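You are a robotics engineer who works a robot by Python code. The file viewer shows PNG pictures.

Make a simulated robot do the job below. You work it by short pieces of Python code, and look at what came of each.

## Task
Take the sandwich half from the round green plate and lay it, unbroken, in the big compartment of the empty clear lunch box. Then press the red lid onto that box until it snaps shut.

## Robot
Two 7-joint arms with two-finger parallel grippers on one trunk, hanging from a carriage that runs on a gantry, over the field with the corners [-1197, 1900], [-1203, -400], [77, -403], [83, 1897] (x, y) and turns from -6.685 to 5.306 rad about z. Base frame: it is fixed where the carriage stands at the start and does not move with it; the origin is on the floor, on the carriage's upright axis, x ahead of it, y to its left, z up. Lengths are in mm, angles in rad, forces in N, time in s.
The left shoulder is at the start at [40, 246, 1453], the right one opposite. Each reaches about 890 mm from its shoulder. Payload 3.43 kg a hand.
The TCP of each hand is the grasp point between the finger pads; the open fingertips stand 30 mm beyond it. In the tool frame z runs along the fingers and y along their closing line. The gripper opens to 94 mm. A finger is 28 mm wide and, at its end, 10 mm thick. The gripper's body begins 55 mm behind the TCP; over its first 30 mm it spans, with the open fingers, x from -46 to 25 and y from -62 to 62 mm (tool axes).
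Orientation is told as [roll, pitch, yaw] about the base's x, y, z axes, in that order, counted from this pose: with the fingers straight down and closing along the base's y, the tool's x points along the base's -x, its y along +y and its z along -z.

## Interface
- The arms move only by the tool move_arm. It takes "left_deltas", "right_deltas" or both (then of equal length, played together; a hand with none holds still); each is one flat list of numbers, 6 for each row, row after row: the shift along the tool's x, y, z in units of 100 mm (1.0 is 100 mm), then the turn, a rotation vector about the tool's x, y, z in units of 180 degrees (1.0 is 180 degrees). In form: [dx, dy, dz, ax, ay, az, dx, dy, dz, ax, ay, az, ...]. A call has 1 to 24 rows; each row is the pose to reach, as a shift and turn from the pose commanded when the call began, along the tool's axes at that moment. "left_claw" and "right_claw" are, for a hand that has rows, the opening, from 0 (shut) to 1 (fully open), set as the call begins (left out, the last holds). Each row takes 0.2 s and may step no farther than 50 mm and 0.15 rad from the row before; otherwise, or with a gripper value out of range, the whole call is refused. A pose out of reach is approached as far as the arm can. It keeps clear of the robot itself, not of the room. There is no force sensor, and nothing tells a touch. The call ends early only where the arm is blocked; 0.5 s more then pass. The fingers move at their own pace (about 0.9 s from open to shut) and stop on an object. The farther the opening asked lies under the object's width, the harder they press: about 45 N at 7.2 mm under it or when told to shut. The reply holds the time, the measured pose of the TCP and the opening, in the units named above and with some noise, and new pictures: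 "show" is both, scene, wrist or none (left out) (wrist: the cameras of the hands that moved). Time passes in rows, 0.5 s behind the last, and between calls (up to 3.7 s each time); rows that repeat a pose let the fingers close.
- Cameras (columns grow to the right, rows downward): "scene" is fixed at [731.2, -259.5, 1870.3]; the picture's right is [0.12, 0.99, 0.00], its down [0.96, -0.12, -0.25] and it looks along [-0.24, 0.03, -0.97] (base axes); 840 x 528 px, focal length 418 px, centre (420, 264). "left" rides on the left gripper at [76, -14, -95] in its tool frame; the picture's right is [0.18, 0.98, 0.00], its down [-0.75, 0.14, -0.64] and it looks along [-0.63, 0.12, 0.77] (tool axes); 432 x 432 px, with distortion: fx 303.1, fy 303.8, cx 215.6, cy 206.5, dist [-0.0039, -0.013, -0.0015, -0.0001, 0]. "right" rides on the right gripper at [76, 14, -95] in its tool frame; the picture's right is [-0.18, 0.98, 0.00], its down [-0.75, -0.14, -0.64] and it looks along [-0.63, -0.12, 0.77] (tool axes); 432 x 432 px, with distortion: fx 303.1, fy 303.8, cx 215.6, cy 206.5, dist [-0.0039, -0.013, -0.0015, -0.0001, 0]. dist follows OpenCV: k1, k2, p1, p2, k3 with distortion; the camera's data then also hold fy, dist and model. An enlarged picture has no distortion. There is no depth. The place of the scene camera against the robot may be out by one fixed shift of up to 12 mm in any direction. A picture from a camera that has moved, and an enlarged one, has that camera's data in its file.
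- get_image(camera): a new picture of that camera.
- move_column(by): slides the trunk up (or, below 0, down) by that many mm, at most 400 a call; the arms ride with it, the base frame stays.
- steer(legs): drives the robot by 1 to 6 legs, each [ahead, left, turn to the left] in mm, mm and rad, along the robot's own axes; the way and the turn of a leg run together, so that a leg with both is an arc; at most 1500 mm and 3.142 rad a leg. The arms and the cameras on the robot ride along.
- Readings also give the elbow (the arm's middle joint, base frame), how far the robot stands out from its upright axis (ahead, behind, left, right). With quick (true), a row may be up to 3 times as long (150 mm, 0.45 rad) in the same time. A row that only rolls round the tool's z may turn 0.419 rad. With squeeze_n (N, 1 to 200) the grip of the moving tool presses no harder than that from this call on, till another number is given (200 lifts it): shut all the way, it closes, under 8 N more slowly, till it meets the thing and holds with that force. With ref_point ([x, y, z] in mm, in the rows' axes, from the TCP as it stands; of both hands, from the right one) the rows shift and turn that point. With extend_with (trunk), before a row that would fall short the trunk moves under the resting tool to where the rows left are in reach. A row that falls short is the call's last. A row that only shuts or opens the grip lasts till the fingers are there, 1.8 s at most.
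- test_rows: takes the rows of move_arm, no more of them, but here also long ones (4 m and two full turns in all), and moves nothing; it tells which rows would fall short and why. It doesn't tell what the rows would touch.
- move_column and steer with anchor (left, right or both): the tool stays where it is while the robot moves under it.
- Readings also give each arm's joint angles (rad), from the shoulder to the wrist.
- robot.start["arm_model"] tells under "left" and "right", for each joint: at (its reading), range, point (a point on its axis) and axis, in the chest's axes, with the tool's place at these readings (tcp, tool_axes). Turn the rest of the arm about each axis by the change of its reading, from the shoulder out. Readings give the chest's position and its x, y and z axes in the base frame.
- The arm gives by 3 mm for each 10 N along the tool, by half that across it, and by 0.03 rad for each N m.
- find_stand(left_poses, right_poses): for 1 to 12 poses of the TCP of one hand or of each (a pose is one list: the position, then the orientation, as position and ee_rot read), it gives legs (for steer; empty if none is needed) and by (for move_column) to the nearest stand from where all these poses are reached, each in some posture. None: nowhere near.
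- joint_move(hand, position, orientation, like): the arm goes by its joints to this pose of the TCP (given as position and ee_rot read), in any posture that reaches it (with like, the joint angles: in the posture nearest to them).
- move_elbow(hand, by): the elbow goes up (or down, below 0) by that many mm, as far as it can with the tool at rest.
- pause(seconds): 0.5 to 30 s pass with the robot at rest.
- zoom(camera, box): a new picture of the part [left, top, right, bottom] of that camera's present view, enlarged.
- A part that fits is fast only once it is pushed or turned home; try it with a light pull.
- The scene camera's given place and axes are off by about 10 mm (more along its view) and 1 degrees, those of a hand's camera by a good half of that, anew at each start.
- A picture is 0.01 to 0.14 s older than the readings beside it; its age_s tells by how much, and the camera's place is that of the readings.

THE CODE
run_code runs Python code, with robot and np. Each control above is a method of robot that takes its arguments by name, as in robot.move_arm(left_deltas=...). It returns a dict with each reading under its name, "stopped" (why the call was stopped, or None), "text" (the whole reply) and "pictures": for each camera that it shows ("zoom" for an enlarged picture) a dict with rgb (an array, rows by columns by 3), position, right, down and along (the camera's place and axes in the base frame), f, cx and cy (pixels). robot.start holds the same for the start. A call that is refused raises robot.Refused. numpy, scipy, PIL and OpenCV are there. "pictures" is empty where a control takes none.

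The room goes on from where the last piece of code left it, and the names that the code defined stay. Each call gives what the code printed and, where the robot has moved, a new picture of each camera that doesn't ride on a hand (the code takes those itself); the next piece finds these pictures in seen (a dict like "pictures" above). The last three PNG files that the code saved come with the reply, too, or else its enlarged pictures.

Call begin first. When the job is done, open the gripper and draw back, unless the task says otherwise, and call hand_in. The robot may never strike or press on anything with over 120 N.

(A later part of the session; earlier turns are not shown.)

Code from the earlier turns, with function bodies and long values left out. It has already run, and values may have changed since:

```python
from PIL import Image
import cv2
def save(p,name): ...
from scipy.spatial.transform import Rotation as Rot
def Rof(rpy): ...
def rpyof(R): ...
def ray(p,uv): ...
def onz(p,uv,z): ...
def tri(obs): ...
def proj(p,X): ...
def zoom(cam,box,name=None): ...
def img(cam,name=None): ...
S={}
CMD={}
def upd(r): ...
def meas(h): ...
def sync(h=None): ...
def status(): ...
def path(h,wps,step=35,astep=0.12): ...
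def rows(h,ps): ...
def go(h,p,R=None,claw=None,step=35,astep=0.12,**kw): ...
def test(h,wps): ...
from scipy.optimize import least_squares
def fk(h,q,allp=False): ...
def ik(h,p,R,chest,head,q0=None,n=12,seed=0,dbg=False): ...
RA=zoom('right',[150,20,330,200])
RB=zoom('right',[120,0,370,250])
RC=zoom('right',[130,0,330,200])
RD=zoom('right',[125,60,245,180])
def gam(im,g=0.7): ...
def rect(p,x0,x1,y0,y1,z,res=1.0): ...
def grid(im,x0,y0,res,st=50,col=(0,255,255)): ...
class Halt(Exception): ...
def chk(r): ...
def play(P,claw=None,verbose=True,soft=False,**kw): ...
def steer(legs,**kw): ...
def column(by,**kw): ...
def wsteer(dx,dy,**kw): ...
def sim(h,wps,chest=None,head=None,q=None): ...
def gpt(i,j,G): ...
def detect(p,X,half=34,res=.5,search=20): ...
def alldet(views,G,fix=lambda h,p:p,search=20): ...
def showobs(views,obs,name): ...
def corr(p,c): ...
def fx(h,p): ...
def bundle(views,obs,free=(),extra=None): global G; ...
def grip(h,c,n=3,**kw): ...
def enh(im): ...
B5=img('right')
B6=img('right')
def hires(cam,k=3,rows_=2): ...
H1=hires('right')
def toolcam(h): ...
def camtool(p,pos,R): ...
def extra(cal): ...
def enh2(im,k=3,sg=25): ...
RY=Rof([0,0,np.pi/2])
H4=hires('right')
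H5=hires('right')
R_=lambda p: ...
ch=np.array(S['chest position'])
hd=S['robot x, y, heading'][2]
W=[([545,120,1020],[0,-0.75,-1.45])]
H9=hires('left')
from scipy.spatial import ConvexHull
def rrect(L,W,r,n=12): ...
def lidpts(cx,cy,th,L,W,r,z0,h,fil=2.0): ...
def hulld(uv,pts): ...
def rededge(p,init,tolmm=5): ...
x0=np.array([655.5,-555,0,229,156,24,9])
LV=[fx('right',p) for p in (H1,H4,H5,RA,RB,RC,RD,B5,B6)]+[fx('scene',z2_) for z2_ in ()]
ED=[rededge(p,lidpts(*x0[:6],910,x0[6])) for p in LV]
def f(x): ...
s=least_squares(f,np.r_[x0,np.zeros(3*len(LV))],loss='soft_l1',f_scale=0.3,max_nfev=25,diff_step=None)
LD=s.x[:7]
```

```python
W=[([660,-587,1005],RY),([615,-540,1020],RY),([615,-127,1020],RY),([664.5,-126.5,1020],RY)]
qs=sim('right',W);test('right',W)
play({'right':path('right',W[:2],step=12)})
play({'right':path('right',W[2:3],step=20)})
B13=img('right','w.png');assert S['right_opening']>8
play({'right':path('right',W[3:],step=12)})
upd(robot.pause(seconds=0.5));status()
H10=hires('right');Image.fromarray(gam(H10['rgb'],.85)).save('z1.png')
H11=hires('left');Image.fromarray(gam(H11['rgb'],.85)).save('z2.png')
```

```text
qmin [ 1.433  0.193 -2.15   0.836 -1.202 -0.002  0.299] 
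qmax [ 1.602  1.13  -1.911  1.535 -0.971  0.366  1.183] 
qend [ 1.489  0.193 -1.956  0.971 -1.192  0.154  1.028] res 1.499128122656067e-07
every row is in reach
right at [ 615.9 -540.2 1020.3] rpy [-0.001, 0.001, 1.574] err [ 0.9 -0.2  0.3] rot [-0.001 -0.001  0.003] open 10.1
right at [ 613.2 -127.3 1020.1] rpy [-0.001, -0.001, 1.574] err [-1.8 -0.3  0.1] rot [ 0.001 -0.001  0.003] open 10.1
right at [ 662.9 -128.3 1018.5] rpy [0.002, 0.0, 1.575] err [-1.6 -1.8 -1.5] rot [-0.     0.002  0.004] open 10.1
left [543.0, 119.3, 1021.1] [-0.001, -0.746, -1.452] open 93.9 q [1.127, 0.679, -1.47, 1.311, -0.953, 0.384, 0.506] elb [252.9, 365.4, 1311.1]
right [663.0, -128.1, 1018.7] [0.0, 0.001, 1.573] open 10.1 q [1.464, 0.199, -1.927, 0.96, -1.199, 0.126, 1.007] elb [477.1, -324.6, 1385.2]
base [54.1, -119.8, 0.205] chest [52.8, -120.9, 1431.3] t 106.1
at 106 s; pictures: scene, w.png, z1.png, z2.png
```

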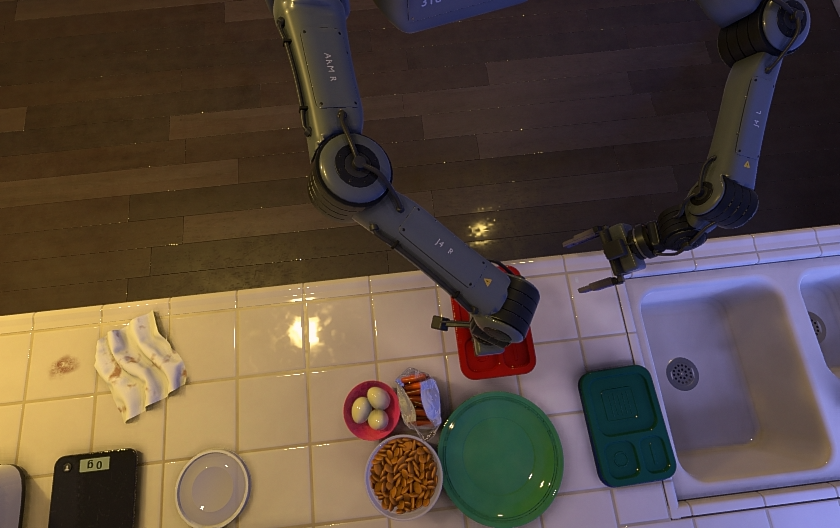

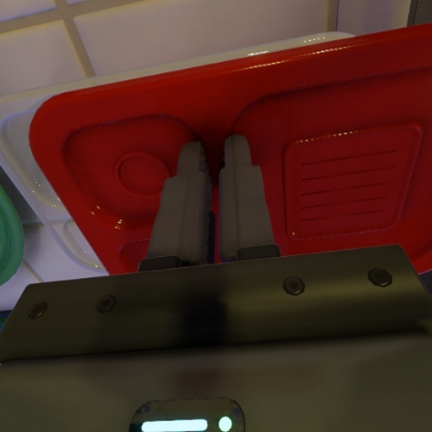

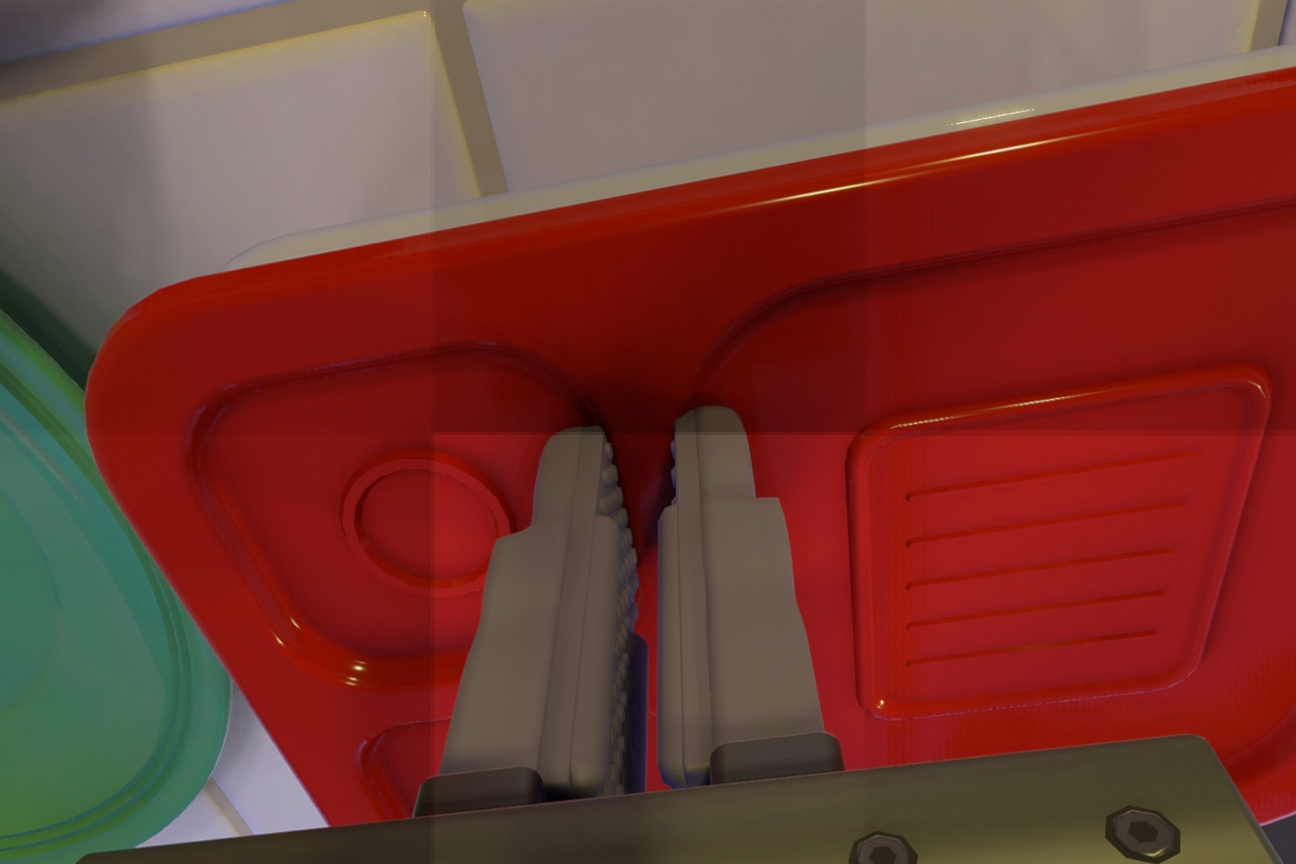

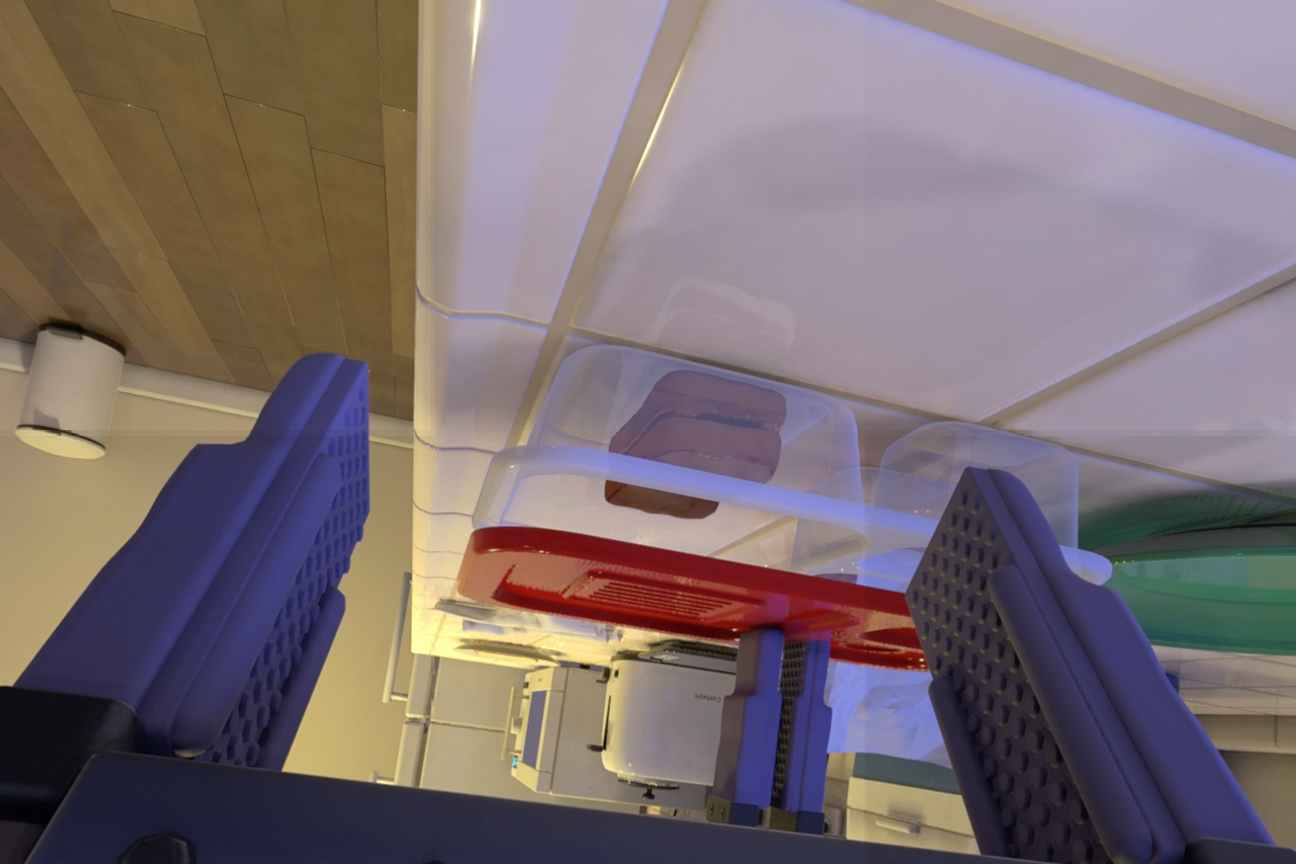

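```python
go('right',[665.5,-125.5,1001],RY,step=6)
W=[([575,110,1005],[0,-1.1,-1.35])]
qs=sim('left',W);test('left',W)
go('left',*W[0]);upd(robot.pause(seconds=0.5))
def side(cam,X,hw=25,hh=18,res=0.1,px=72):
    p0=fx(cam,img(cam));uv=proj(p0,X)[0]
    l=np.clip(uv[0]-px/2,0,432-px);t=np.clip(uv[1]-px/2,0,432-px)
    p=fx(cam,zoom(cam,[l,t,l+px,t+px]))
    X=np.array(X,float);d=X-p['position'];d[2]=0;d/=np.linalg.norm(d);rt=np.array([d[1],-d[0],0])
    us=np.arange(-hw,hw,res);vs=np.arange(hh,-hh,-res);U,V=np.meshgrid(us,vs)
    P=X+U.reshape(-1,1)*rt+V.reshape(-1,1)*np.array([0,0,1.])
    m=proj(p,P).reshape(U.shape+(2,)).astype(np.float32)
    im=cv2.remap(p['rgb'],m[...,0],m[...,1],cv2.INTER_CUBIC)
    im=np.ascontiguousarray(gam(im,.8))
    for u in range(-int(hw)//5*5,int(hw)+1,1):
        c=int(round((u+hw)/res));cv2.line(im,(c,0),(c,10 if u%5==0 else 4),(0,255,0),1)
        if u%5==0: cv2.putText(im,str(u),(c-6,22),0,.35,(0,255,0),1)
    for z in range(int(X[2]-hh),int(X[2]+hh)+1):
        c=int(round((X[2]+hh-z)/res));cv2.line(im,(0,c),(10 if z%5==0 else 4,c),(0,255,0),1)
        if z%5==0: cv2.putText(im,str(z),(12,c+4),0,.35,(0,255,0),1)
    return im,rt
BOX=np.array([638.5,-94.5,0.,228,153.5,27.5])
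def ends(cam,name='z1.png',z=960,**kw):
    p=fx(cam,img(cam));P=rrect(*BOX[3:],n=40)+BOX[:2];D=P-p['position'][:2];c=BOX[:2]-p['position'][:2]
    ang=np.arctan2(c[0]*D[:,1]-c[1]*D[:,0],D@c);ims=[]
    for k in (ang.argmax(),ang.argmin()):
        im,rt=side(cam,[*P[k],z],**kw);ims.append(im);print('point',P[k],'picture right =',rt,'cam',p['position'])
    Image.fromarray(np.hstack(ims)).save(name)
ends('left',res=0.08)
H12=hires('left');Image.fromarray(gam(H12['rgb'],.85)[::-1,::-1]).save('z2.png');print(S['right_position'],S['right_ee_rot'])
```

```text
right at [ 664.2 -125.9  999.2] rpy [0.001, 0.0, 1.575] err [-1.3 -0.4 -1.8] rot [-0.     0.001  0.004] open 10.1
qmin [ 0.976  0.606 -1.449  1.06  -0.907  0.443  0.443] 
qmax [ 1.092  0.676 -1.377  1.267 -0.765  0.697  0.489] 
qend [ 0.976  0.606 -1.377  1.06  -0.765  0.697  0.443] res 3.644556218360714e-08
every row is in reach
left at [ 574.   109.9 1005.6] rpy [-0.008, -1.099, -1.341] err [-1.  -0.1  0.6] rot [0.    0.004 0.002] open 93.9
point [745.584 -27.014] picture right = [-0.76 -0.65  0.  ] cam [530.51  224.688 977.736]
point [524.522 -44.143] picture right = [-1.     0.022  0.   ] cam [530.51  224.688 977.736]
[664.6, -126.1, 999.6] [-0.001, -0.001, 1.572]
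at 109 s; pictures: scene, z1.png, z2.png
```

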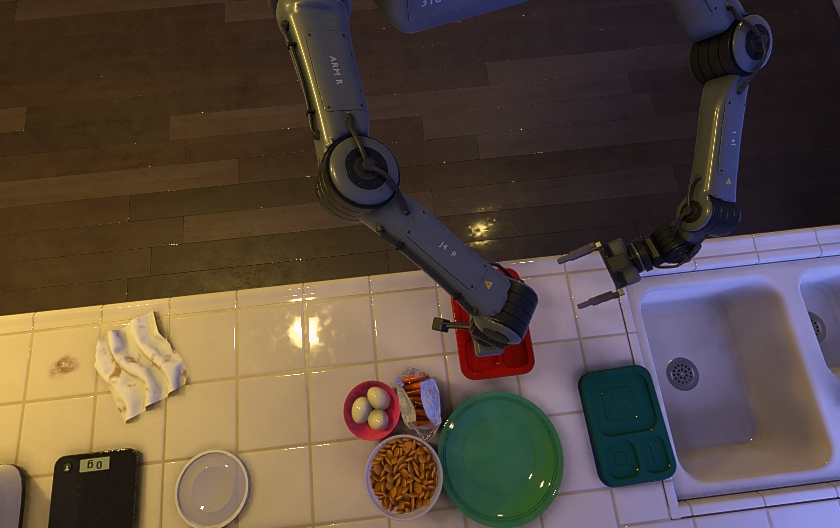

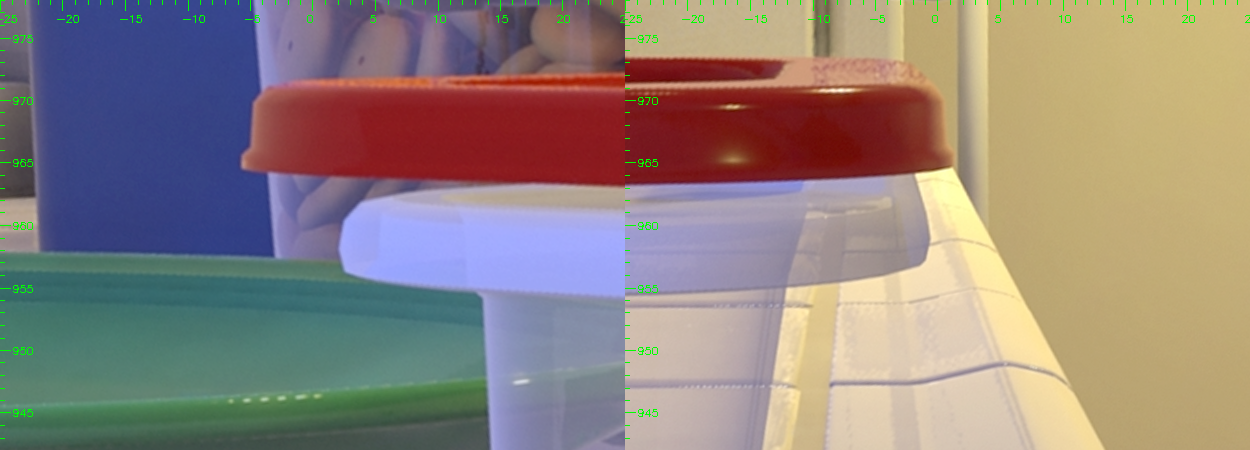

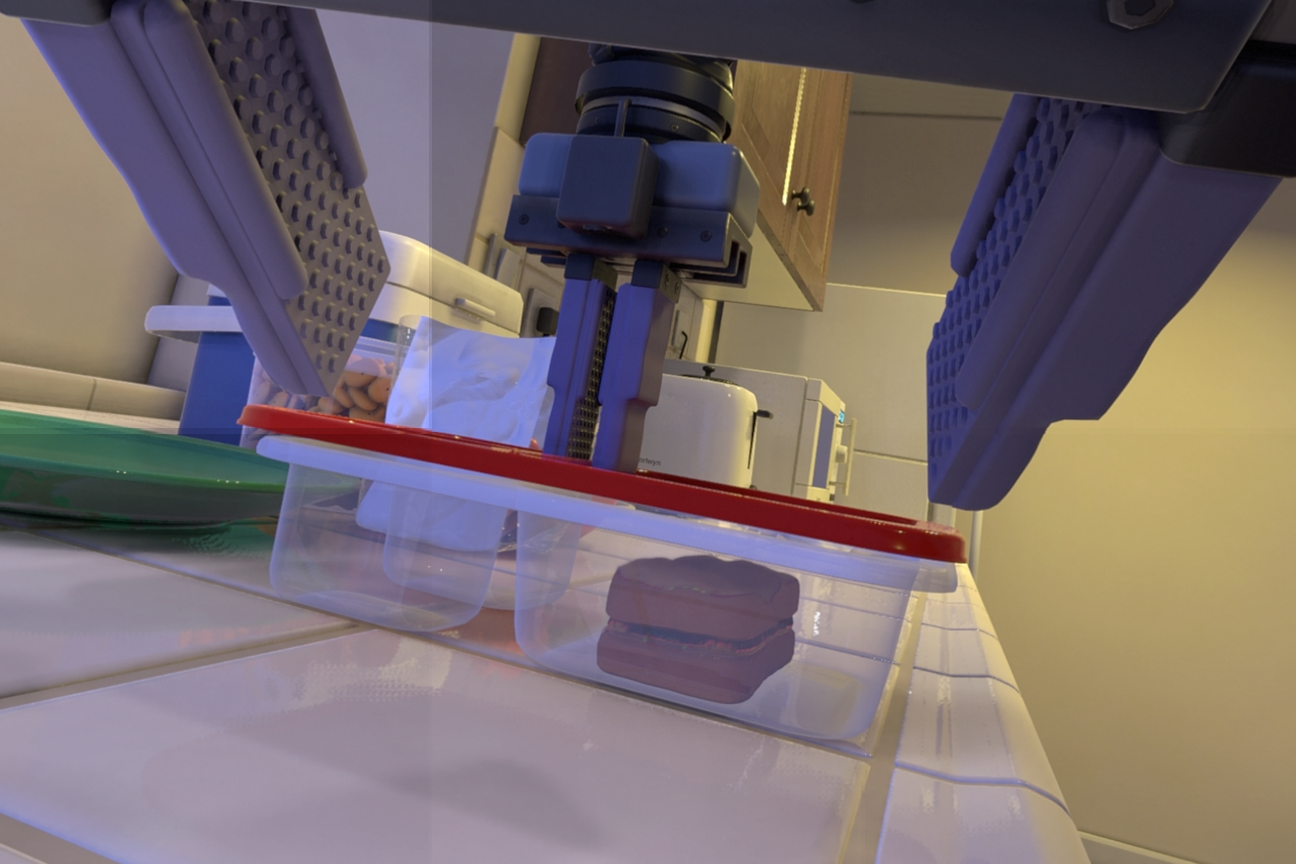

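```python
W=[([470,90,1005],[0,-1.1,-0.9]),([410,-20,1005],[0,-1.1,-0.25])]
qs=sim('left',W);test('left',W)
play({'left':path('left',W)});upd(robot.pause(seconds=0.5));status()
ends('left',res=0.08)
H13=hires('left');Image.fromarray(gam(H13['rgb'],.85)[::-1,::-1]).save('z2.png')
```

```text
qmin [ 0.     0.572 -1.265  1.233 -0.715 -0.567  0.221] 
qmax [ 0.867  0.953 -1.071  2.061  0.668  0.563  0.742] 
qend [ 0.     0.572 -1.182  2.051  0.668 -0.567  0.221] res 2.859293176116682e-08
every row is in reach
left at [ 409.1  -18.8 1004.3] rpy [-0.01, -1.094, -0.245] err [-0.9  1.2 -0.7] rot [-0.003  0.007 -0.004] open 93.9
left [409.0, -19.3, 1004.5] [-0.011, -1.094, -0.244] open 93.9 q [0.021, 0.585, -1.203, 2.056, 0.667, -0.578, 0.243] elb [25.1, 289.3, 1130.9]
right [664.6, -126.1, 999.6] [-0.001, -0.001, 1.572] open 10.1 q [1.431, 0.173, -1.941, 0.902, -1.173, 0.127, 0.986] elb [474.9, -313.7, 1370.2]
base [54.1, -119.8, 0.205] chest [52.8, -120.9, 1431.1] t 111.9
point [726.107 -17.772] picture right = [-0.025 -1.     0.   ] cam [286.     -6.945 977.959]
point [ 537.302 -166.993] picture right = [-0.537 -0.843  0.   ] cam [286.     -6.945 977.959]
at 112 s; pictures: scene, z1.png, z2.png
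```

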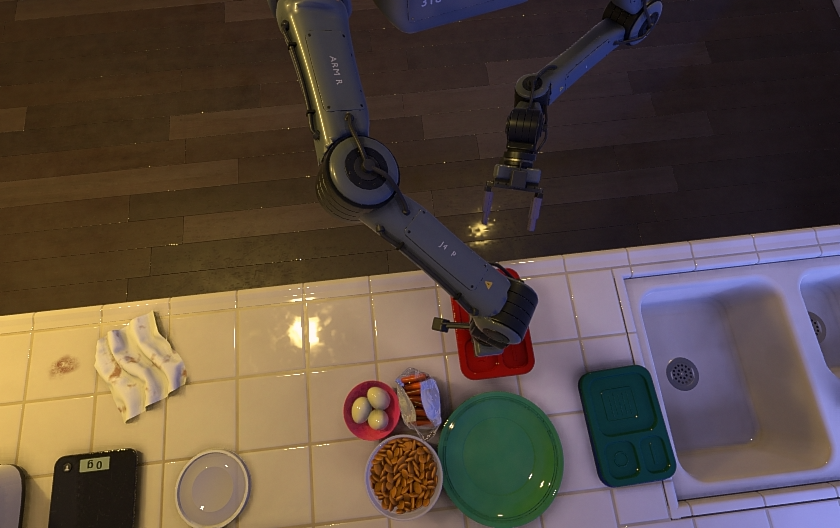

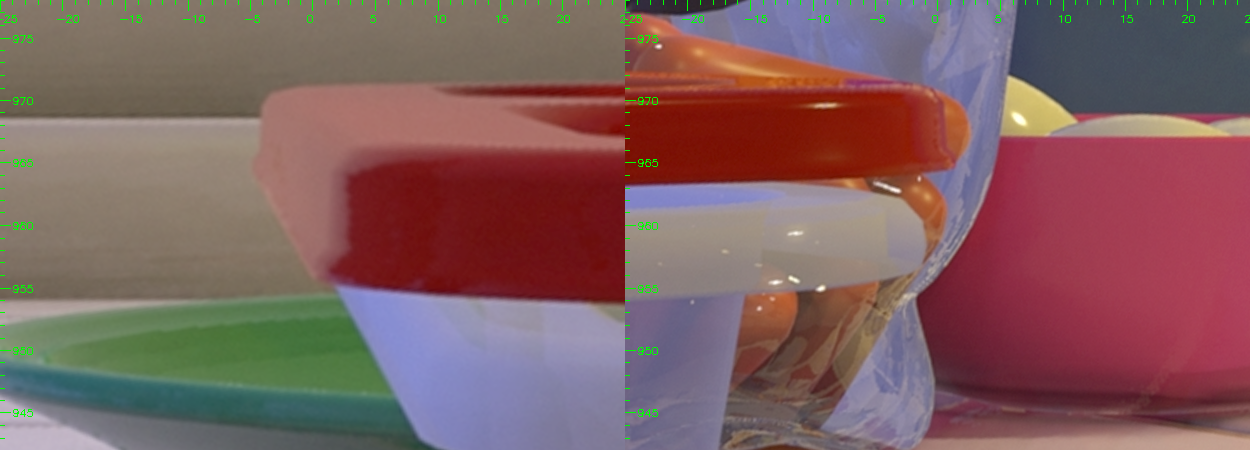

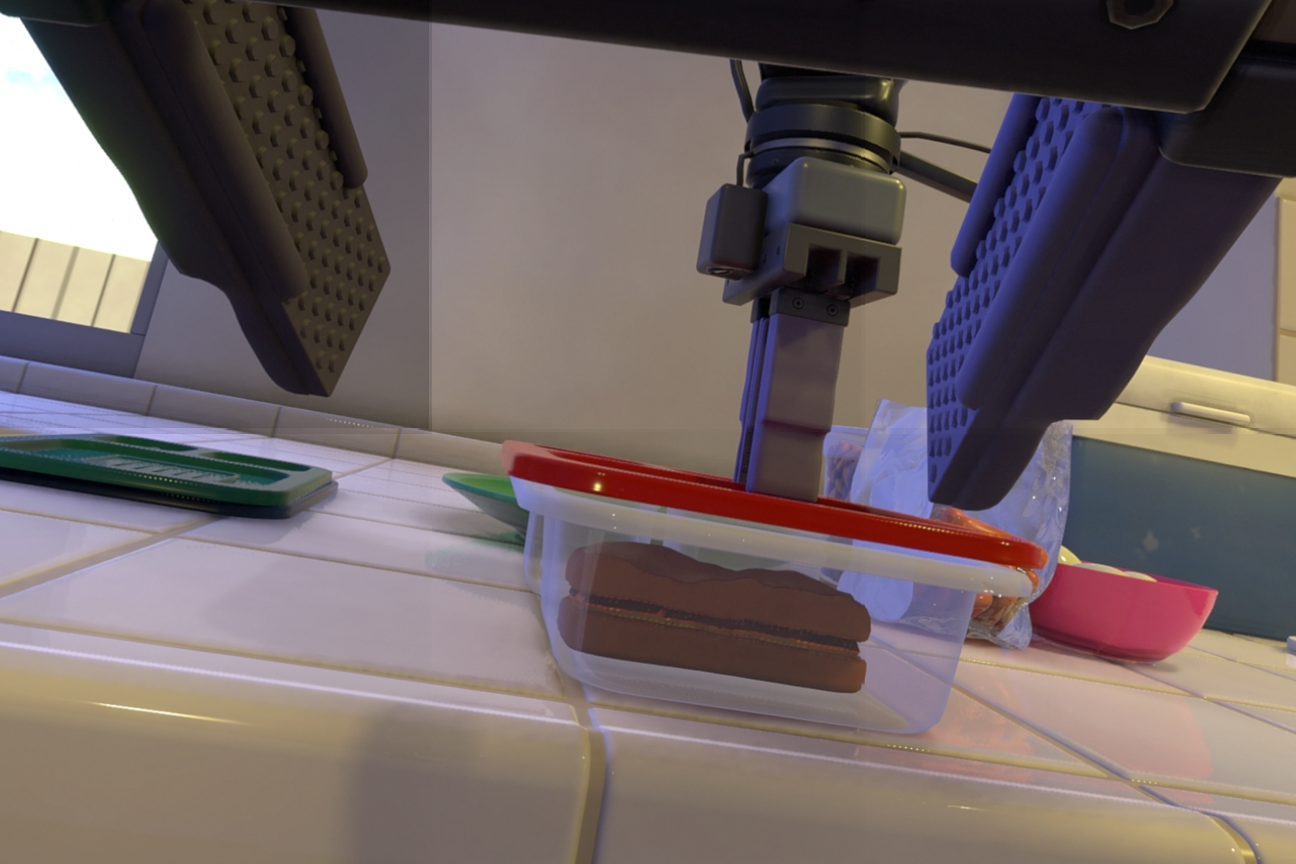

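```python
W=[([410,-95,1003],[0,-1.1,-0.15])]
qs=sim('left',W);test('left',W)
play({'left':path('left',W)});upd(robot.pause(seconds=0.5))
ends('left','z1.png',res=0.08)
W=[([410,50,1003],[0,-1.1,-0.45])]
play({'left':path('left',W)});upd(robot.pause(seconds=0.5))
ends('left','z2.png',res=0.08);print(S['right_position'],S['right_ee_rot'])
```

```text
qmin [-0.02   0.28  -1.275  1.903  0.751 -0.577 -0.013] 
qmax [ 0.008  0.503 -1.223  2.022  0.94  -0.555  0.16 ] 
qend [-0.02   0.28  -1.275  1.903  0.94  -0.555 -0.013] res 3.786174481572821e-09
every row is in reach
left at [ 408.9  -94.3 1002.9] rpy [0.002, -1.097, -0.155] err [-1.1  0.7 -0.1] rot [ 0.001  0.003 -0.003] open 93.9
point [544.349 -18.836] picture right = [ 0.277 -0.961  0.   ] cam [284.921 -93.491 977.237]
point [ 544.349 -170.164] picture right = [-0.283 -0.959  0.   ] cam [284.921 -93.491 977.237]
left at [ 408.6   49.4 1003.6] rpy [-0.005, -1.093, -0.45] err [-1.4 -0.6  0.6] rot [ 0.001  0.007 -0.004] open 93.9
point [731.581 -18.549] picture right = [-0.234 -0.972  0.   ] cam [291.03   87.5   977.245]
point [ 532.167 -162.8  ] picture right = [-0.72  -0.694  0.   ] cam [291.03   87.5   977.245]
[664.4, -126.4, 1000.1] [-0.001, -0.001, 1.572]
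at 115 s; pictures: scene, z1.png, z2.png
```

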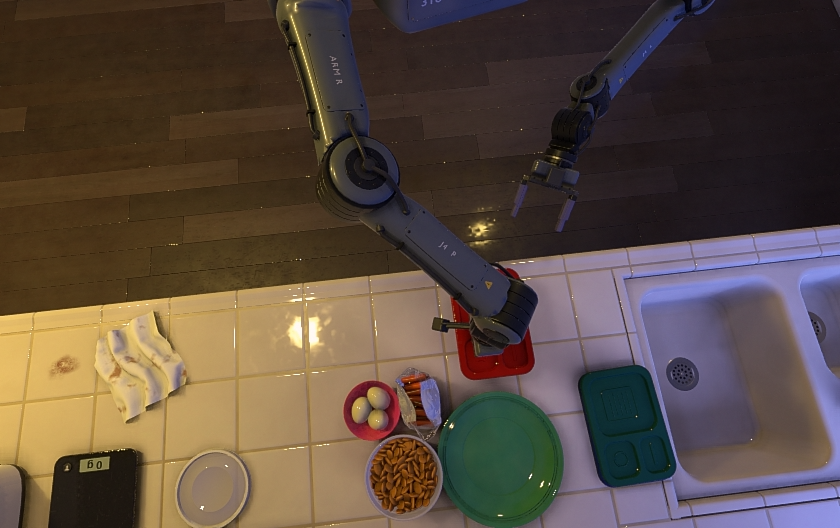

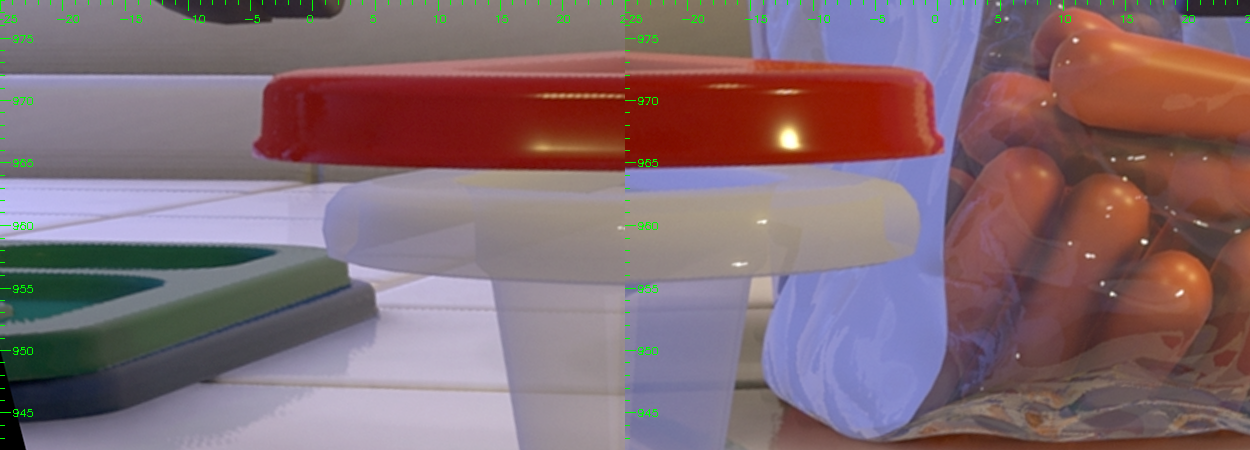

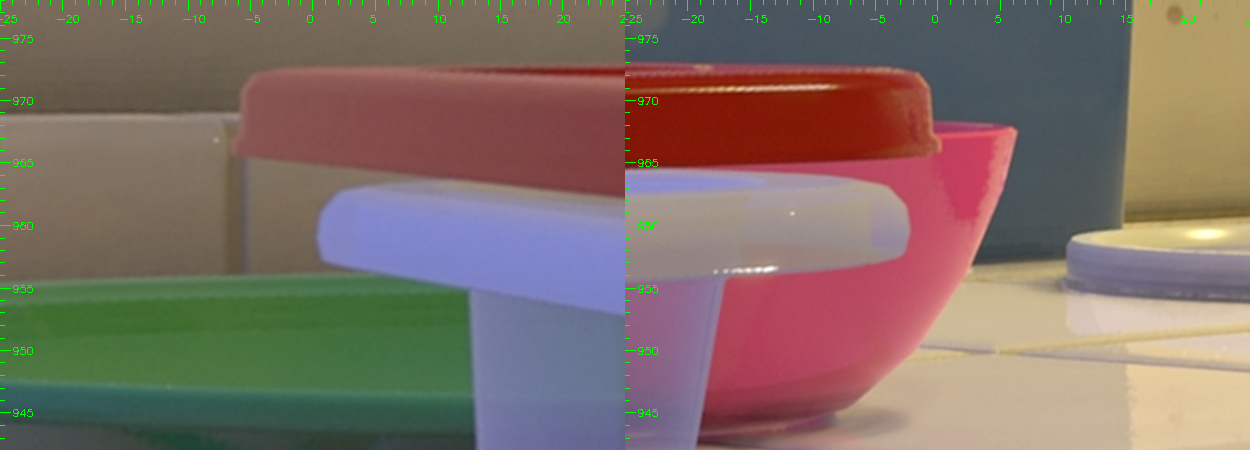

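```python
def solve(M):
    A=[];y=[]
    for (px,py),(nx,ny),m in M:
        rx,ry=px-BOX[0],py-BOX[1]
        A.append([nx,ny,(-ry*nx+rx*ny)/100,1,abs(nx)+abs(ny)-1]);y.append(m)
    A=np.array(A);y=np.array(y);x=np.linalg.lstsq(A,y,rcond=None)[0]
    print('dx dy th(0.01rad) m0 corner',x,'res',A@x-y);return x
M=[((745.6,-27),(.76,.65),7.8),((524.5,-44),(-1,.02),2.0),((537.3,-167),(-.537,-.843),2.5),((544.3,-18.8),(-.277,.961),5.6),((544.3,-170.2),(-.283,-.959),1.9),((731.6,-18.5),(.234,.972),6.8),((532.2,-162.8),(-.72,-.694),2.5)]
x=solve(M)
def corrlid(x,dz=0):
    p,R=CMD['right'];Rz=Rot.from_euler('z',-x[2]/100).as_matrix();c=np.array([BOX[0],BOX[1],p[2]])
    return c+Rz@(p-c)-[x[0],x[1],-dz],Rz@R
tgt=corrlid(x);print(tgt[0])
go('right',*tgt,step=3);upd(robot.pause(seconds=0.5));print(S['right_position'],S['right_ee_rot'])
ends('left','z2.png',res=0.08)
```

```text
dx dy th(0.01rad) m0 corner [1.503 2.214 0.417 3.076 4.818] res [-0.092 -0.086 -0.074  0.043  0.08   0.074  0.054]
[ 663.867 -127.826 1001.   ]
right at [ 664.  -129.3 1000. ] rpy [-0.001, -0.001, 1.572] err [ 0.133 -1.474 -1.   ] rot [ 0.001 -0.001  0.005] open 10.1
[663.9, -129.1, 1000.0] [-0.001, -0.001, 1.572]
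point [731.581 -18.549] picture right = [-0.234 -0.972  0.   ] cam [291.03   87.4   977.245]
point [ 532.167 -162.8  ] picture right = [-0.72  -0.694  0.   ] cam [291.03   87.4   977.245]
at 116 s; pictures: scene, z2.png
```

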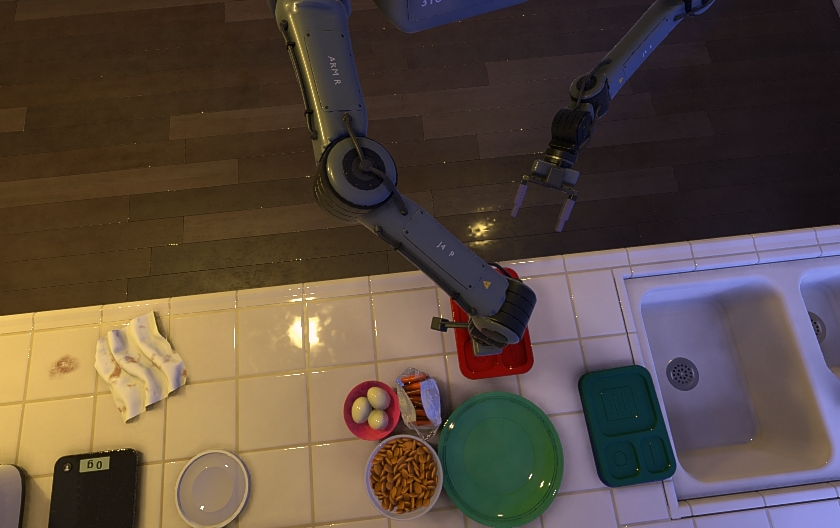

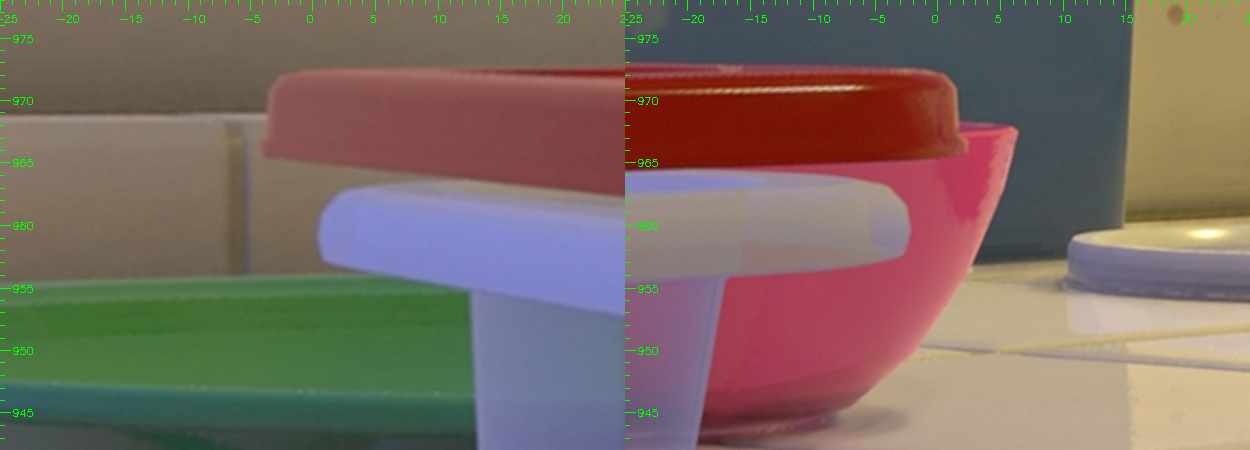

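```python
p0,Rp=corrlid([0.6,0,0.3])
for z in (998,996,994,992,990):
    go('right',[p0[0],p0[1],z],Rp,step=3)
    if S['right_position'][2]-z>1.2: break
ends('left','z2.png',res=0.08)
H14=hires('left');Image.fromarray(gam(H14['rgb'],.85)[::-1,::-1]).save('z1.png')
```

```text
right at [ 663.2 -127.7  998.6] rpy [0.0, 0.001, 1.564] err [0.033 0.202 0.6  ] rot [-0.001  0.     0.   ] open 10.1
right at [ 662.5 -128.1  994.9] rpy [0.001, 0.0, 1.566] err [-0.667 -0.198 -1.1  ] rot [0.    0.001 0.002] open 10.1
right at [ 664.9 -127.4  995.5] rpy [0.001, 0.0, 1.566] err [1.733 0.502 1.5  ] rot [0.    0.001 0.002] open 10.1
point [731.581 -18.549] picture right = [-0.234 -0.972  0.   ] cam [291.13   87.3   977.245]
point [ 532.167 -162.8  ] picture right = [-0.72  -0.694  0.   ] cam [291.13   87.3   977.245]
at 118 s; pictures: scene, z2.png, z1.png
```

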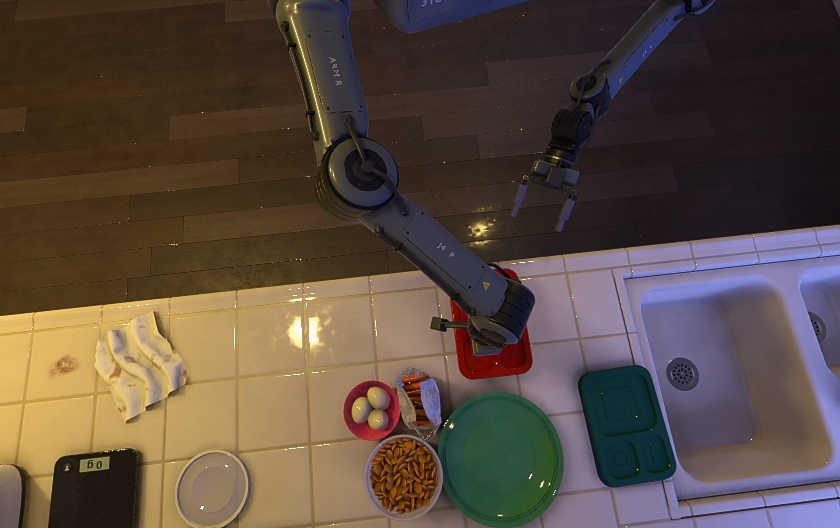

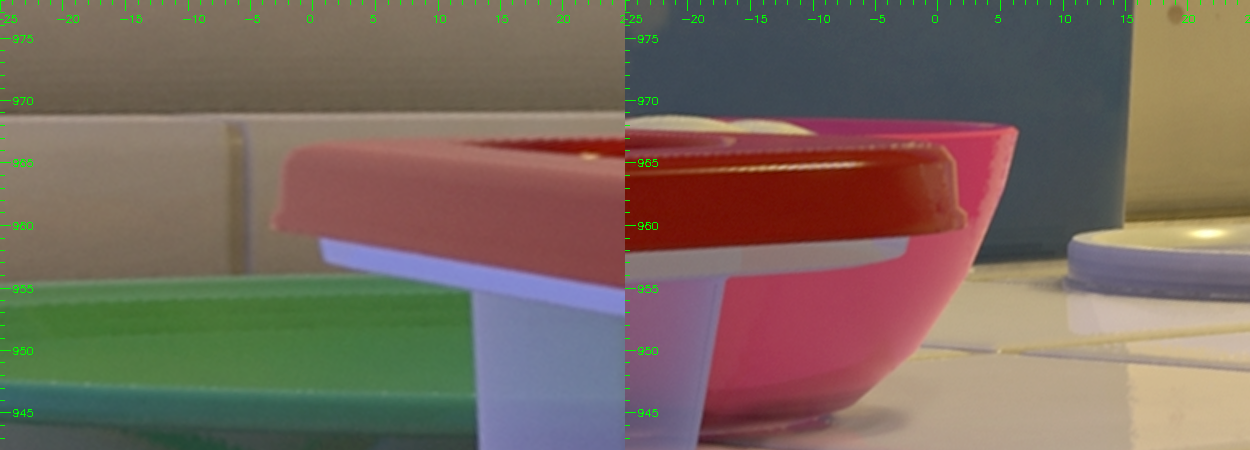

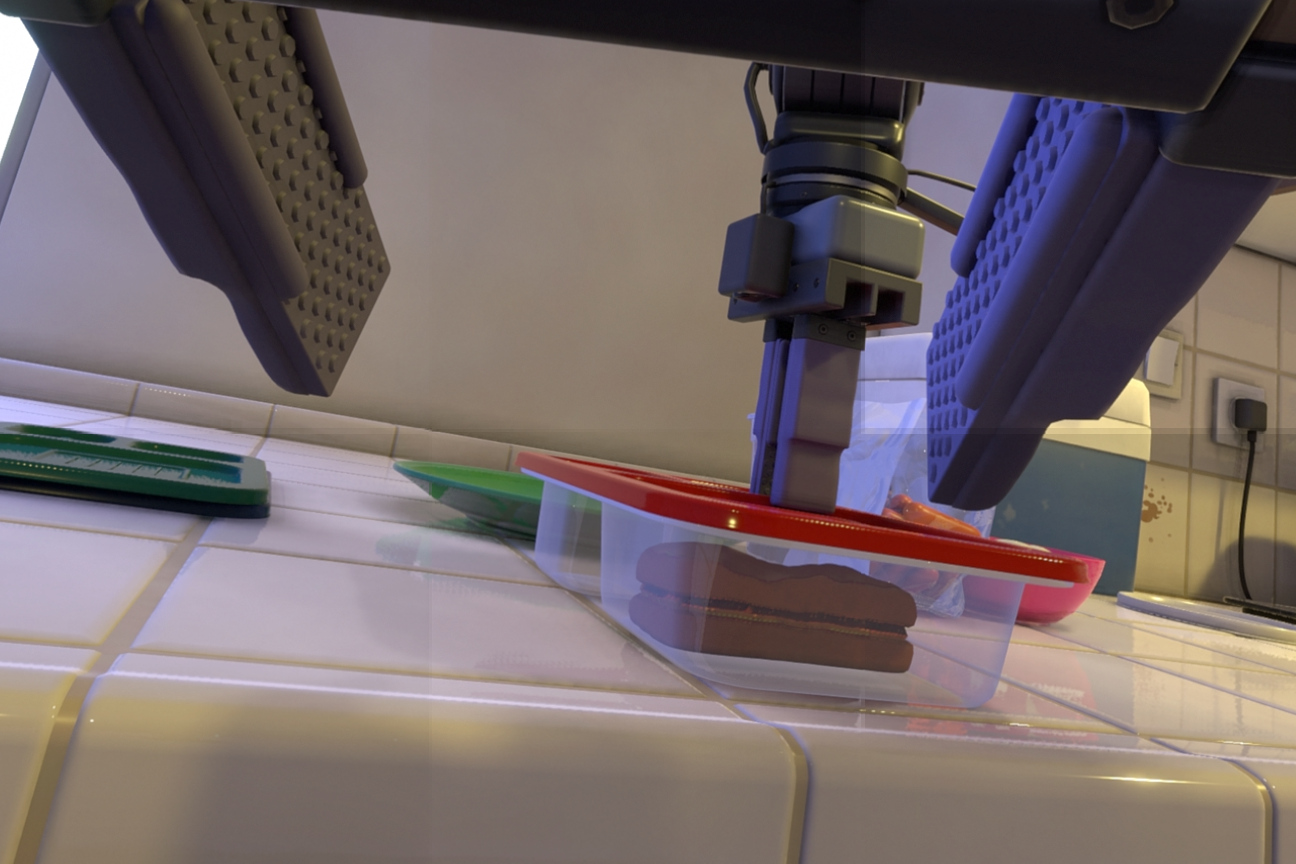

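```python
ims=[]
for z in (991,988,985):
    go('right',[p0[0],p0[1],z],Rp,step=3)
    i1,_=side('left',[731.6,-18.5,960],hh=10,res=.08);i2,_=side('left',[532.2,-162.8,960],hh=10,res=.08)
    ims.append(np.hstack([i1,i2]))
Image.fromarray(np.vstack(ims)).save('z2.png')
```

```text
right at [ 664.9 -127.3  995.5] rpy [0.001, 0.0, 1.566] err [1.733 0.602 4.5  ] rot [0.    0.001 0.002] open 10.1
right at [ 665.2 -127.3  995.4] rpy [0.004, 0.002, 1.566] err [2.033 0.602 7.4  ] rot [-0.002  0.004  0.002] open 10.1
right at [ 664.4 -126.8  993.9] rpy [0.005, 0.0, 1.563] err [1.233 1.102 8.9  ] rot [ 0.     0.005 -0.001] open 10.1
at 119 s; pictures: scene, z2.png
```

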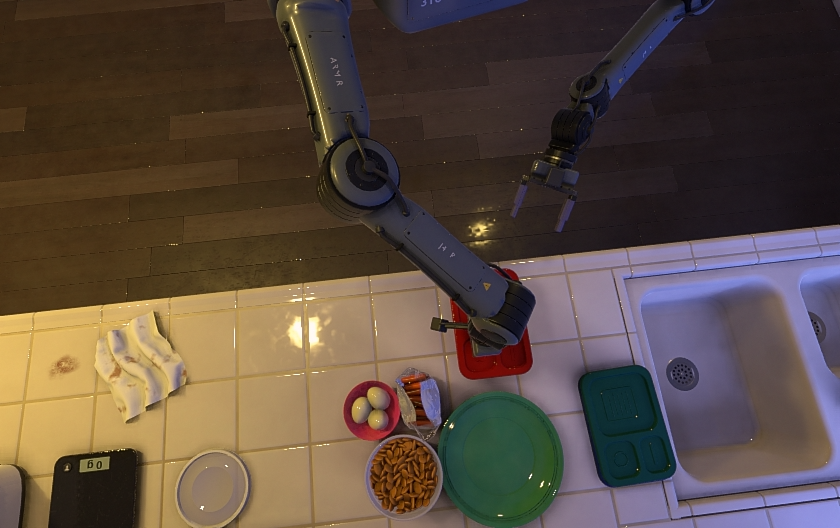

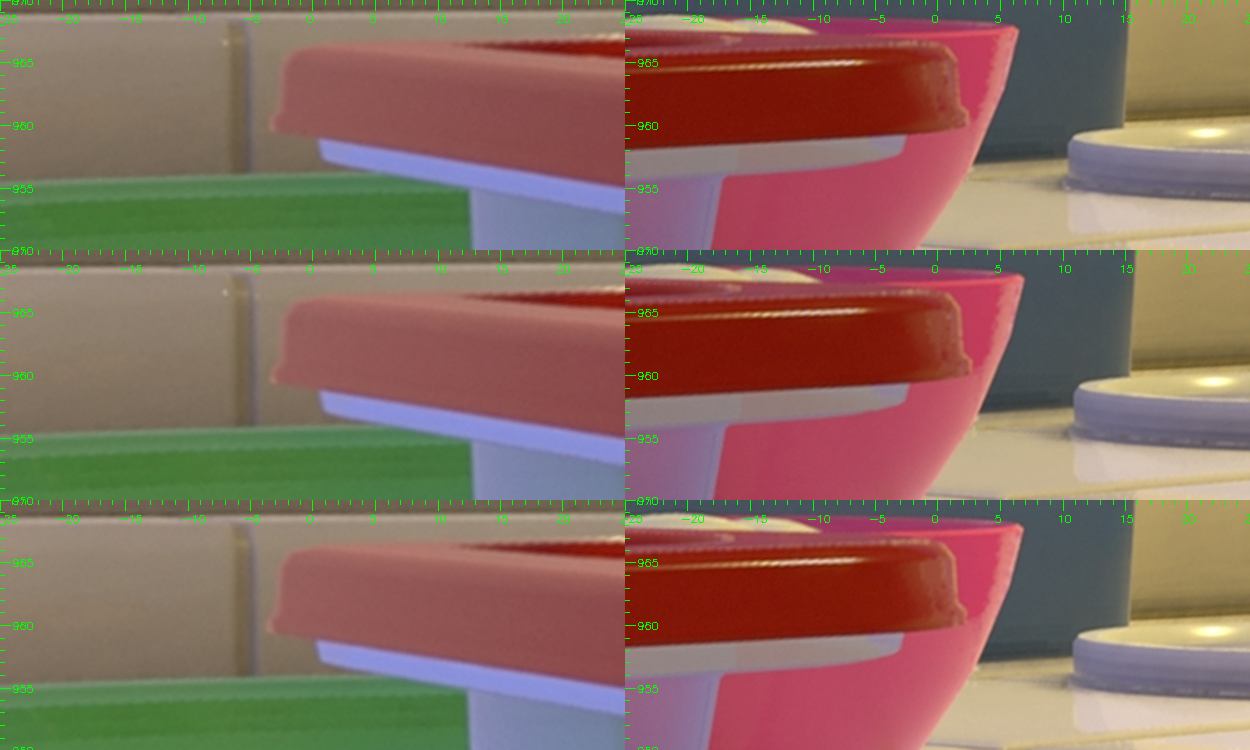

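```python
go('right',[p0[0],p0[1],994.5],Rp,step=4)
grip('right',0.2,n=3)
go('right',[p0[0],p0[1],1012],Rp,step=6)
grip('right',0.0,n=3)
go('right',[638,-95,1010],RY,step=12)
def look2():
    i1,_=side('left',[731.6,-18.5,960],hh=10,res=.08);i2,_=side('left',[532.2,-162.8,960],hh=10,res=.08)
    return np.hstack([i1,i2])
ims=[look2()]
for z in (997,992,986,982):
    go('right',[638,-95,z],RY,step=3)
    if z<990: ims.append(look2())
Image.fromarray(np.vstack(ims)).save('z2.png')
```

```text
right at [ 663.5 -129.3  995. ] rpy [0.0, 0.0, 1.563] err [ 0.333 -1.398  0.5  ] rot [ 0.     0.    -0.001] open 10.1
right at [ 663.4 -129.3  995. ] rpy [0.002, 0.0, 1.563] err [ 0.233 -1.398  0.5  ] rot [ 0.     0.002 -0.001] open 18.9
right at [ 662.5 -128.7 1011.2] rpy [0.0, 0.002, 1.563] err [-0.667 -0.798 -0.8  ] rot [-0.002  0.    -0.001] open 19.1
right at [ 662.6 -128.8 1011.3] rpy [0.0, 0.002, 1.563] err [-0.567 -0.898 -0.7  ] rot [-0.002  0.    -0.001] open 0.2
right at [ 638.2  -95.8 1008.4] rpy [0.001, 0.001, 1.571] err [ 0.2 -0.8 -1.6] rot [-0.001  0.001  0.   ] open 0.2
right at [637.  -94.6 995.2] rpy [0.003, 0.001, 1.573] err [-1.   0.4 -1.8] rot [-0.001  0.003  0.002] open 0.2
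right at [638.6 -95.9 993.6] rpy [0.001, 0.001, 1.573] err [ 0.6 -0.9  1.6] rot [-0.001  0.001  0.002] open 0.2
right at [638.8 -95.8 993.4] rpy [0.003, 0.002, 1.574] err [ 0.8 -0.8  7.4] rot [-0.002  0.003  0.003] open 0.2
right at [639.  -95.7 993.3] rpy [0.008, 0.004, 1.572] err [ 1.  -0.7 11.3] rot [-0.004  0.008  0.001] open 0.2
at 128 s; pictures: scene, z2.png
```

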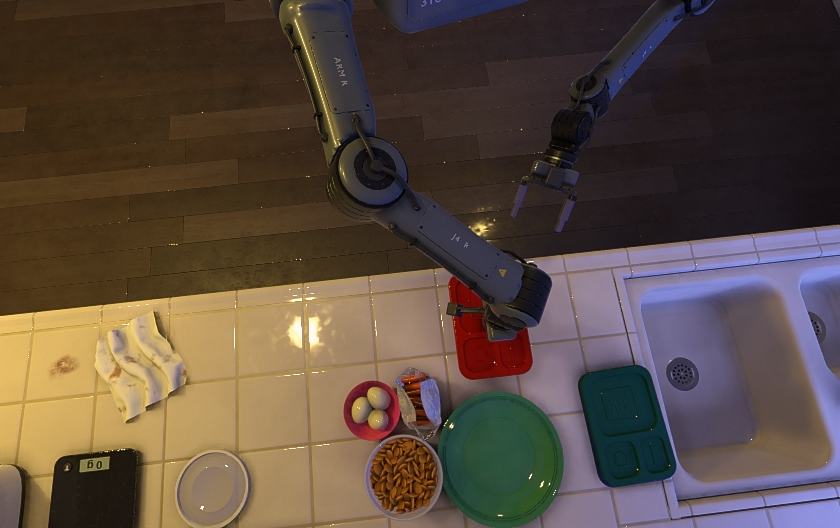

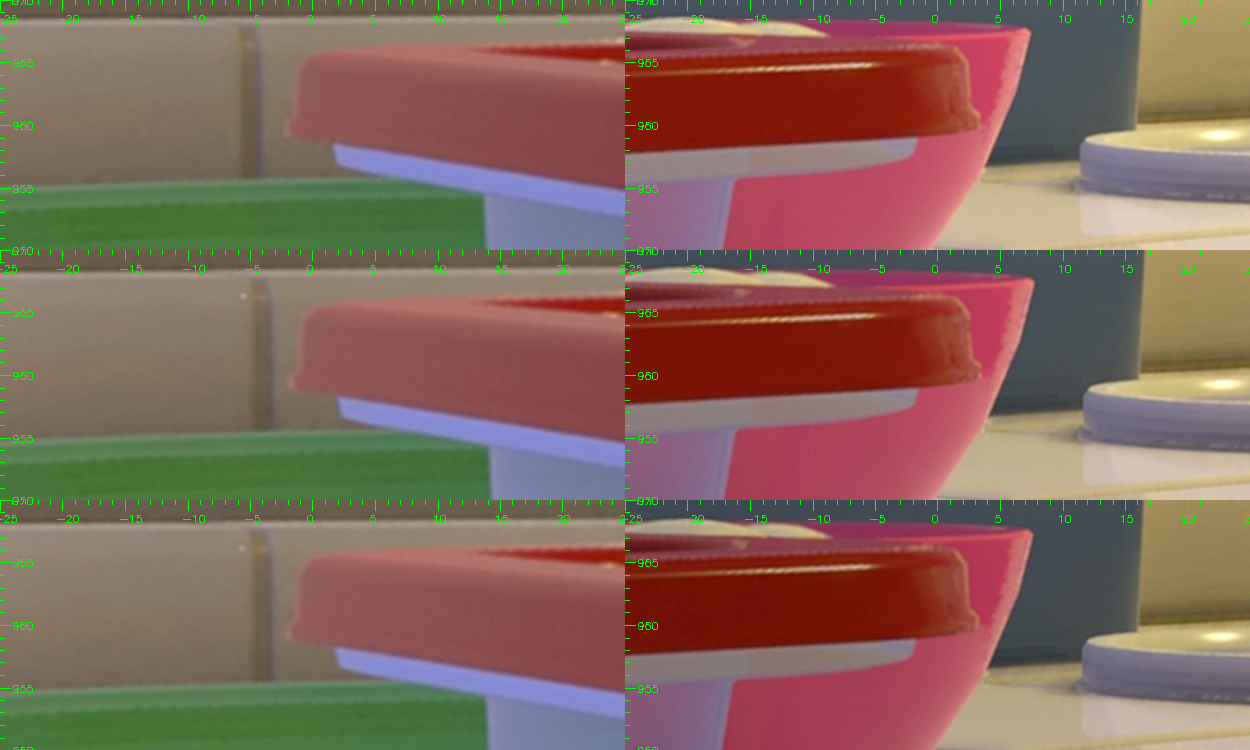

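```python
ims=[]
for z in (979,976,973.5):
    r=go('right',[638,-95,z],RY,step=3,soft=True)
    ims.append(look2())
    if r['stopped'] or S['right_position'][2]<991.8: break
Image.fromarray(np.vstack(ims)).save('z2.png');print(S['chest position'])
```

```text
right at [639.1 -95.7 993.2] rpy [0.008, 0.004, 1.572] err [ 1.1 -0.7 14.2] rot [-0.004  0.008  0.001] open 0.2
right at [639.6 -96.  994.2] rpy [0.01, 0.002, 1.571] err [ 1.6 -1.  18.2] rot [-0.002  0.01   0.   ] open 0.2
right at [639.8 -95.9 994.2] rpy [0.012, 0.002, 1.571] err [ 1.8 -0.9 20.7] rot [-0.002  0.012  0.   ] open 0.2
[53.5, -121.4, 1432.0]
at 130 s; pictures: scene, z2.png
```

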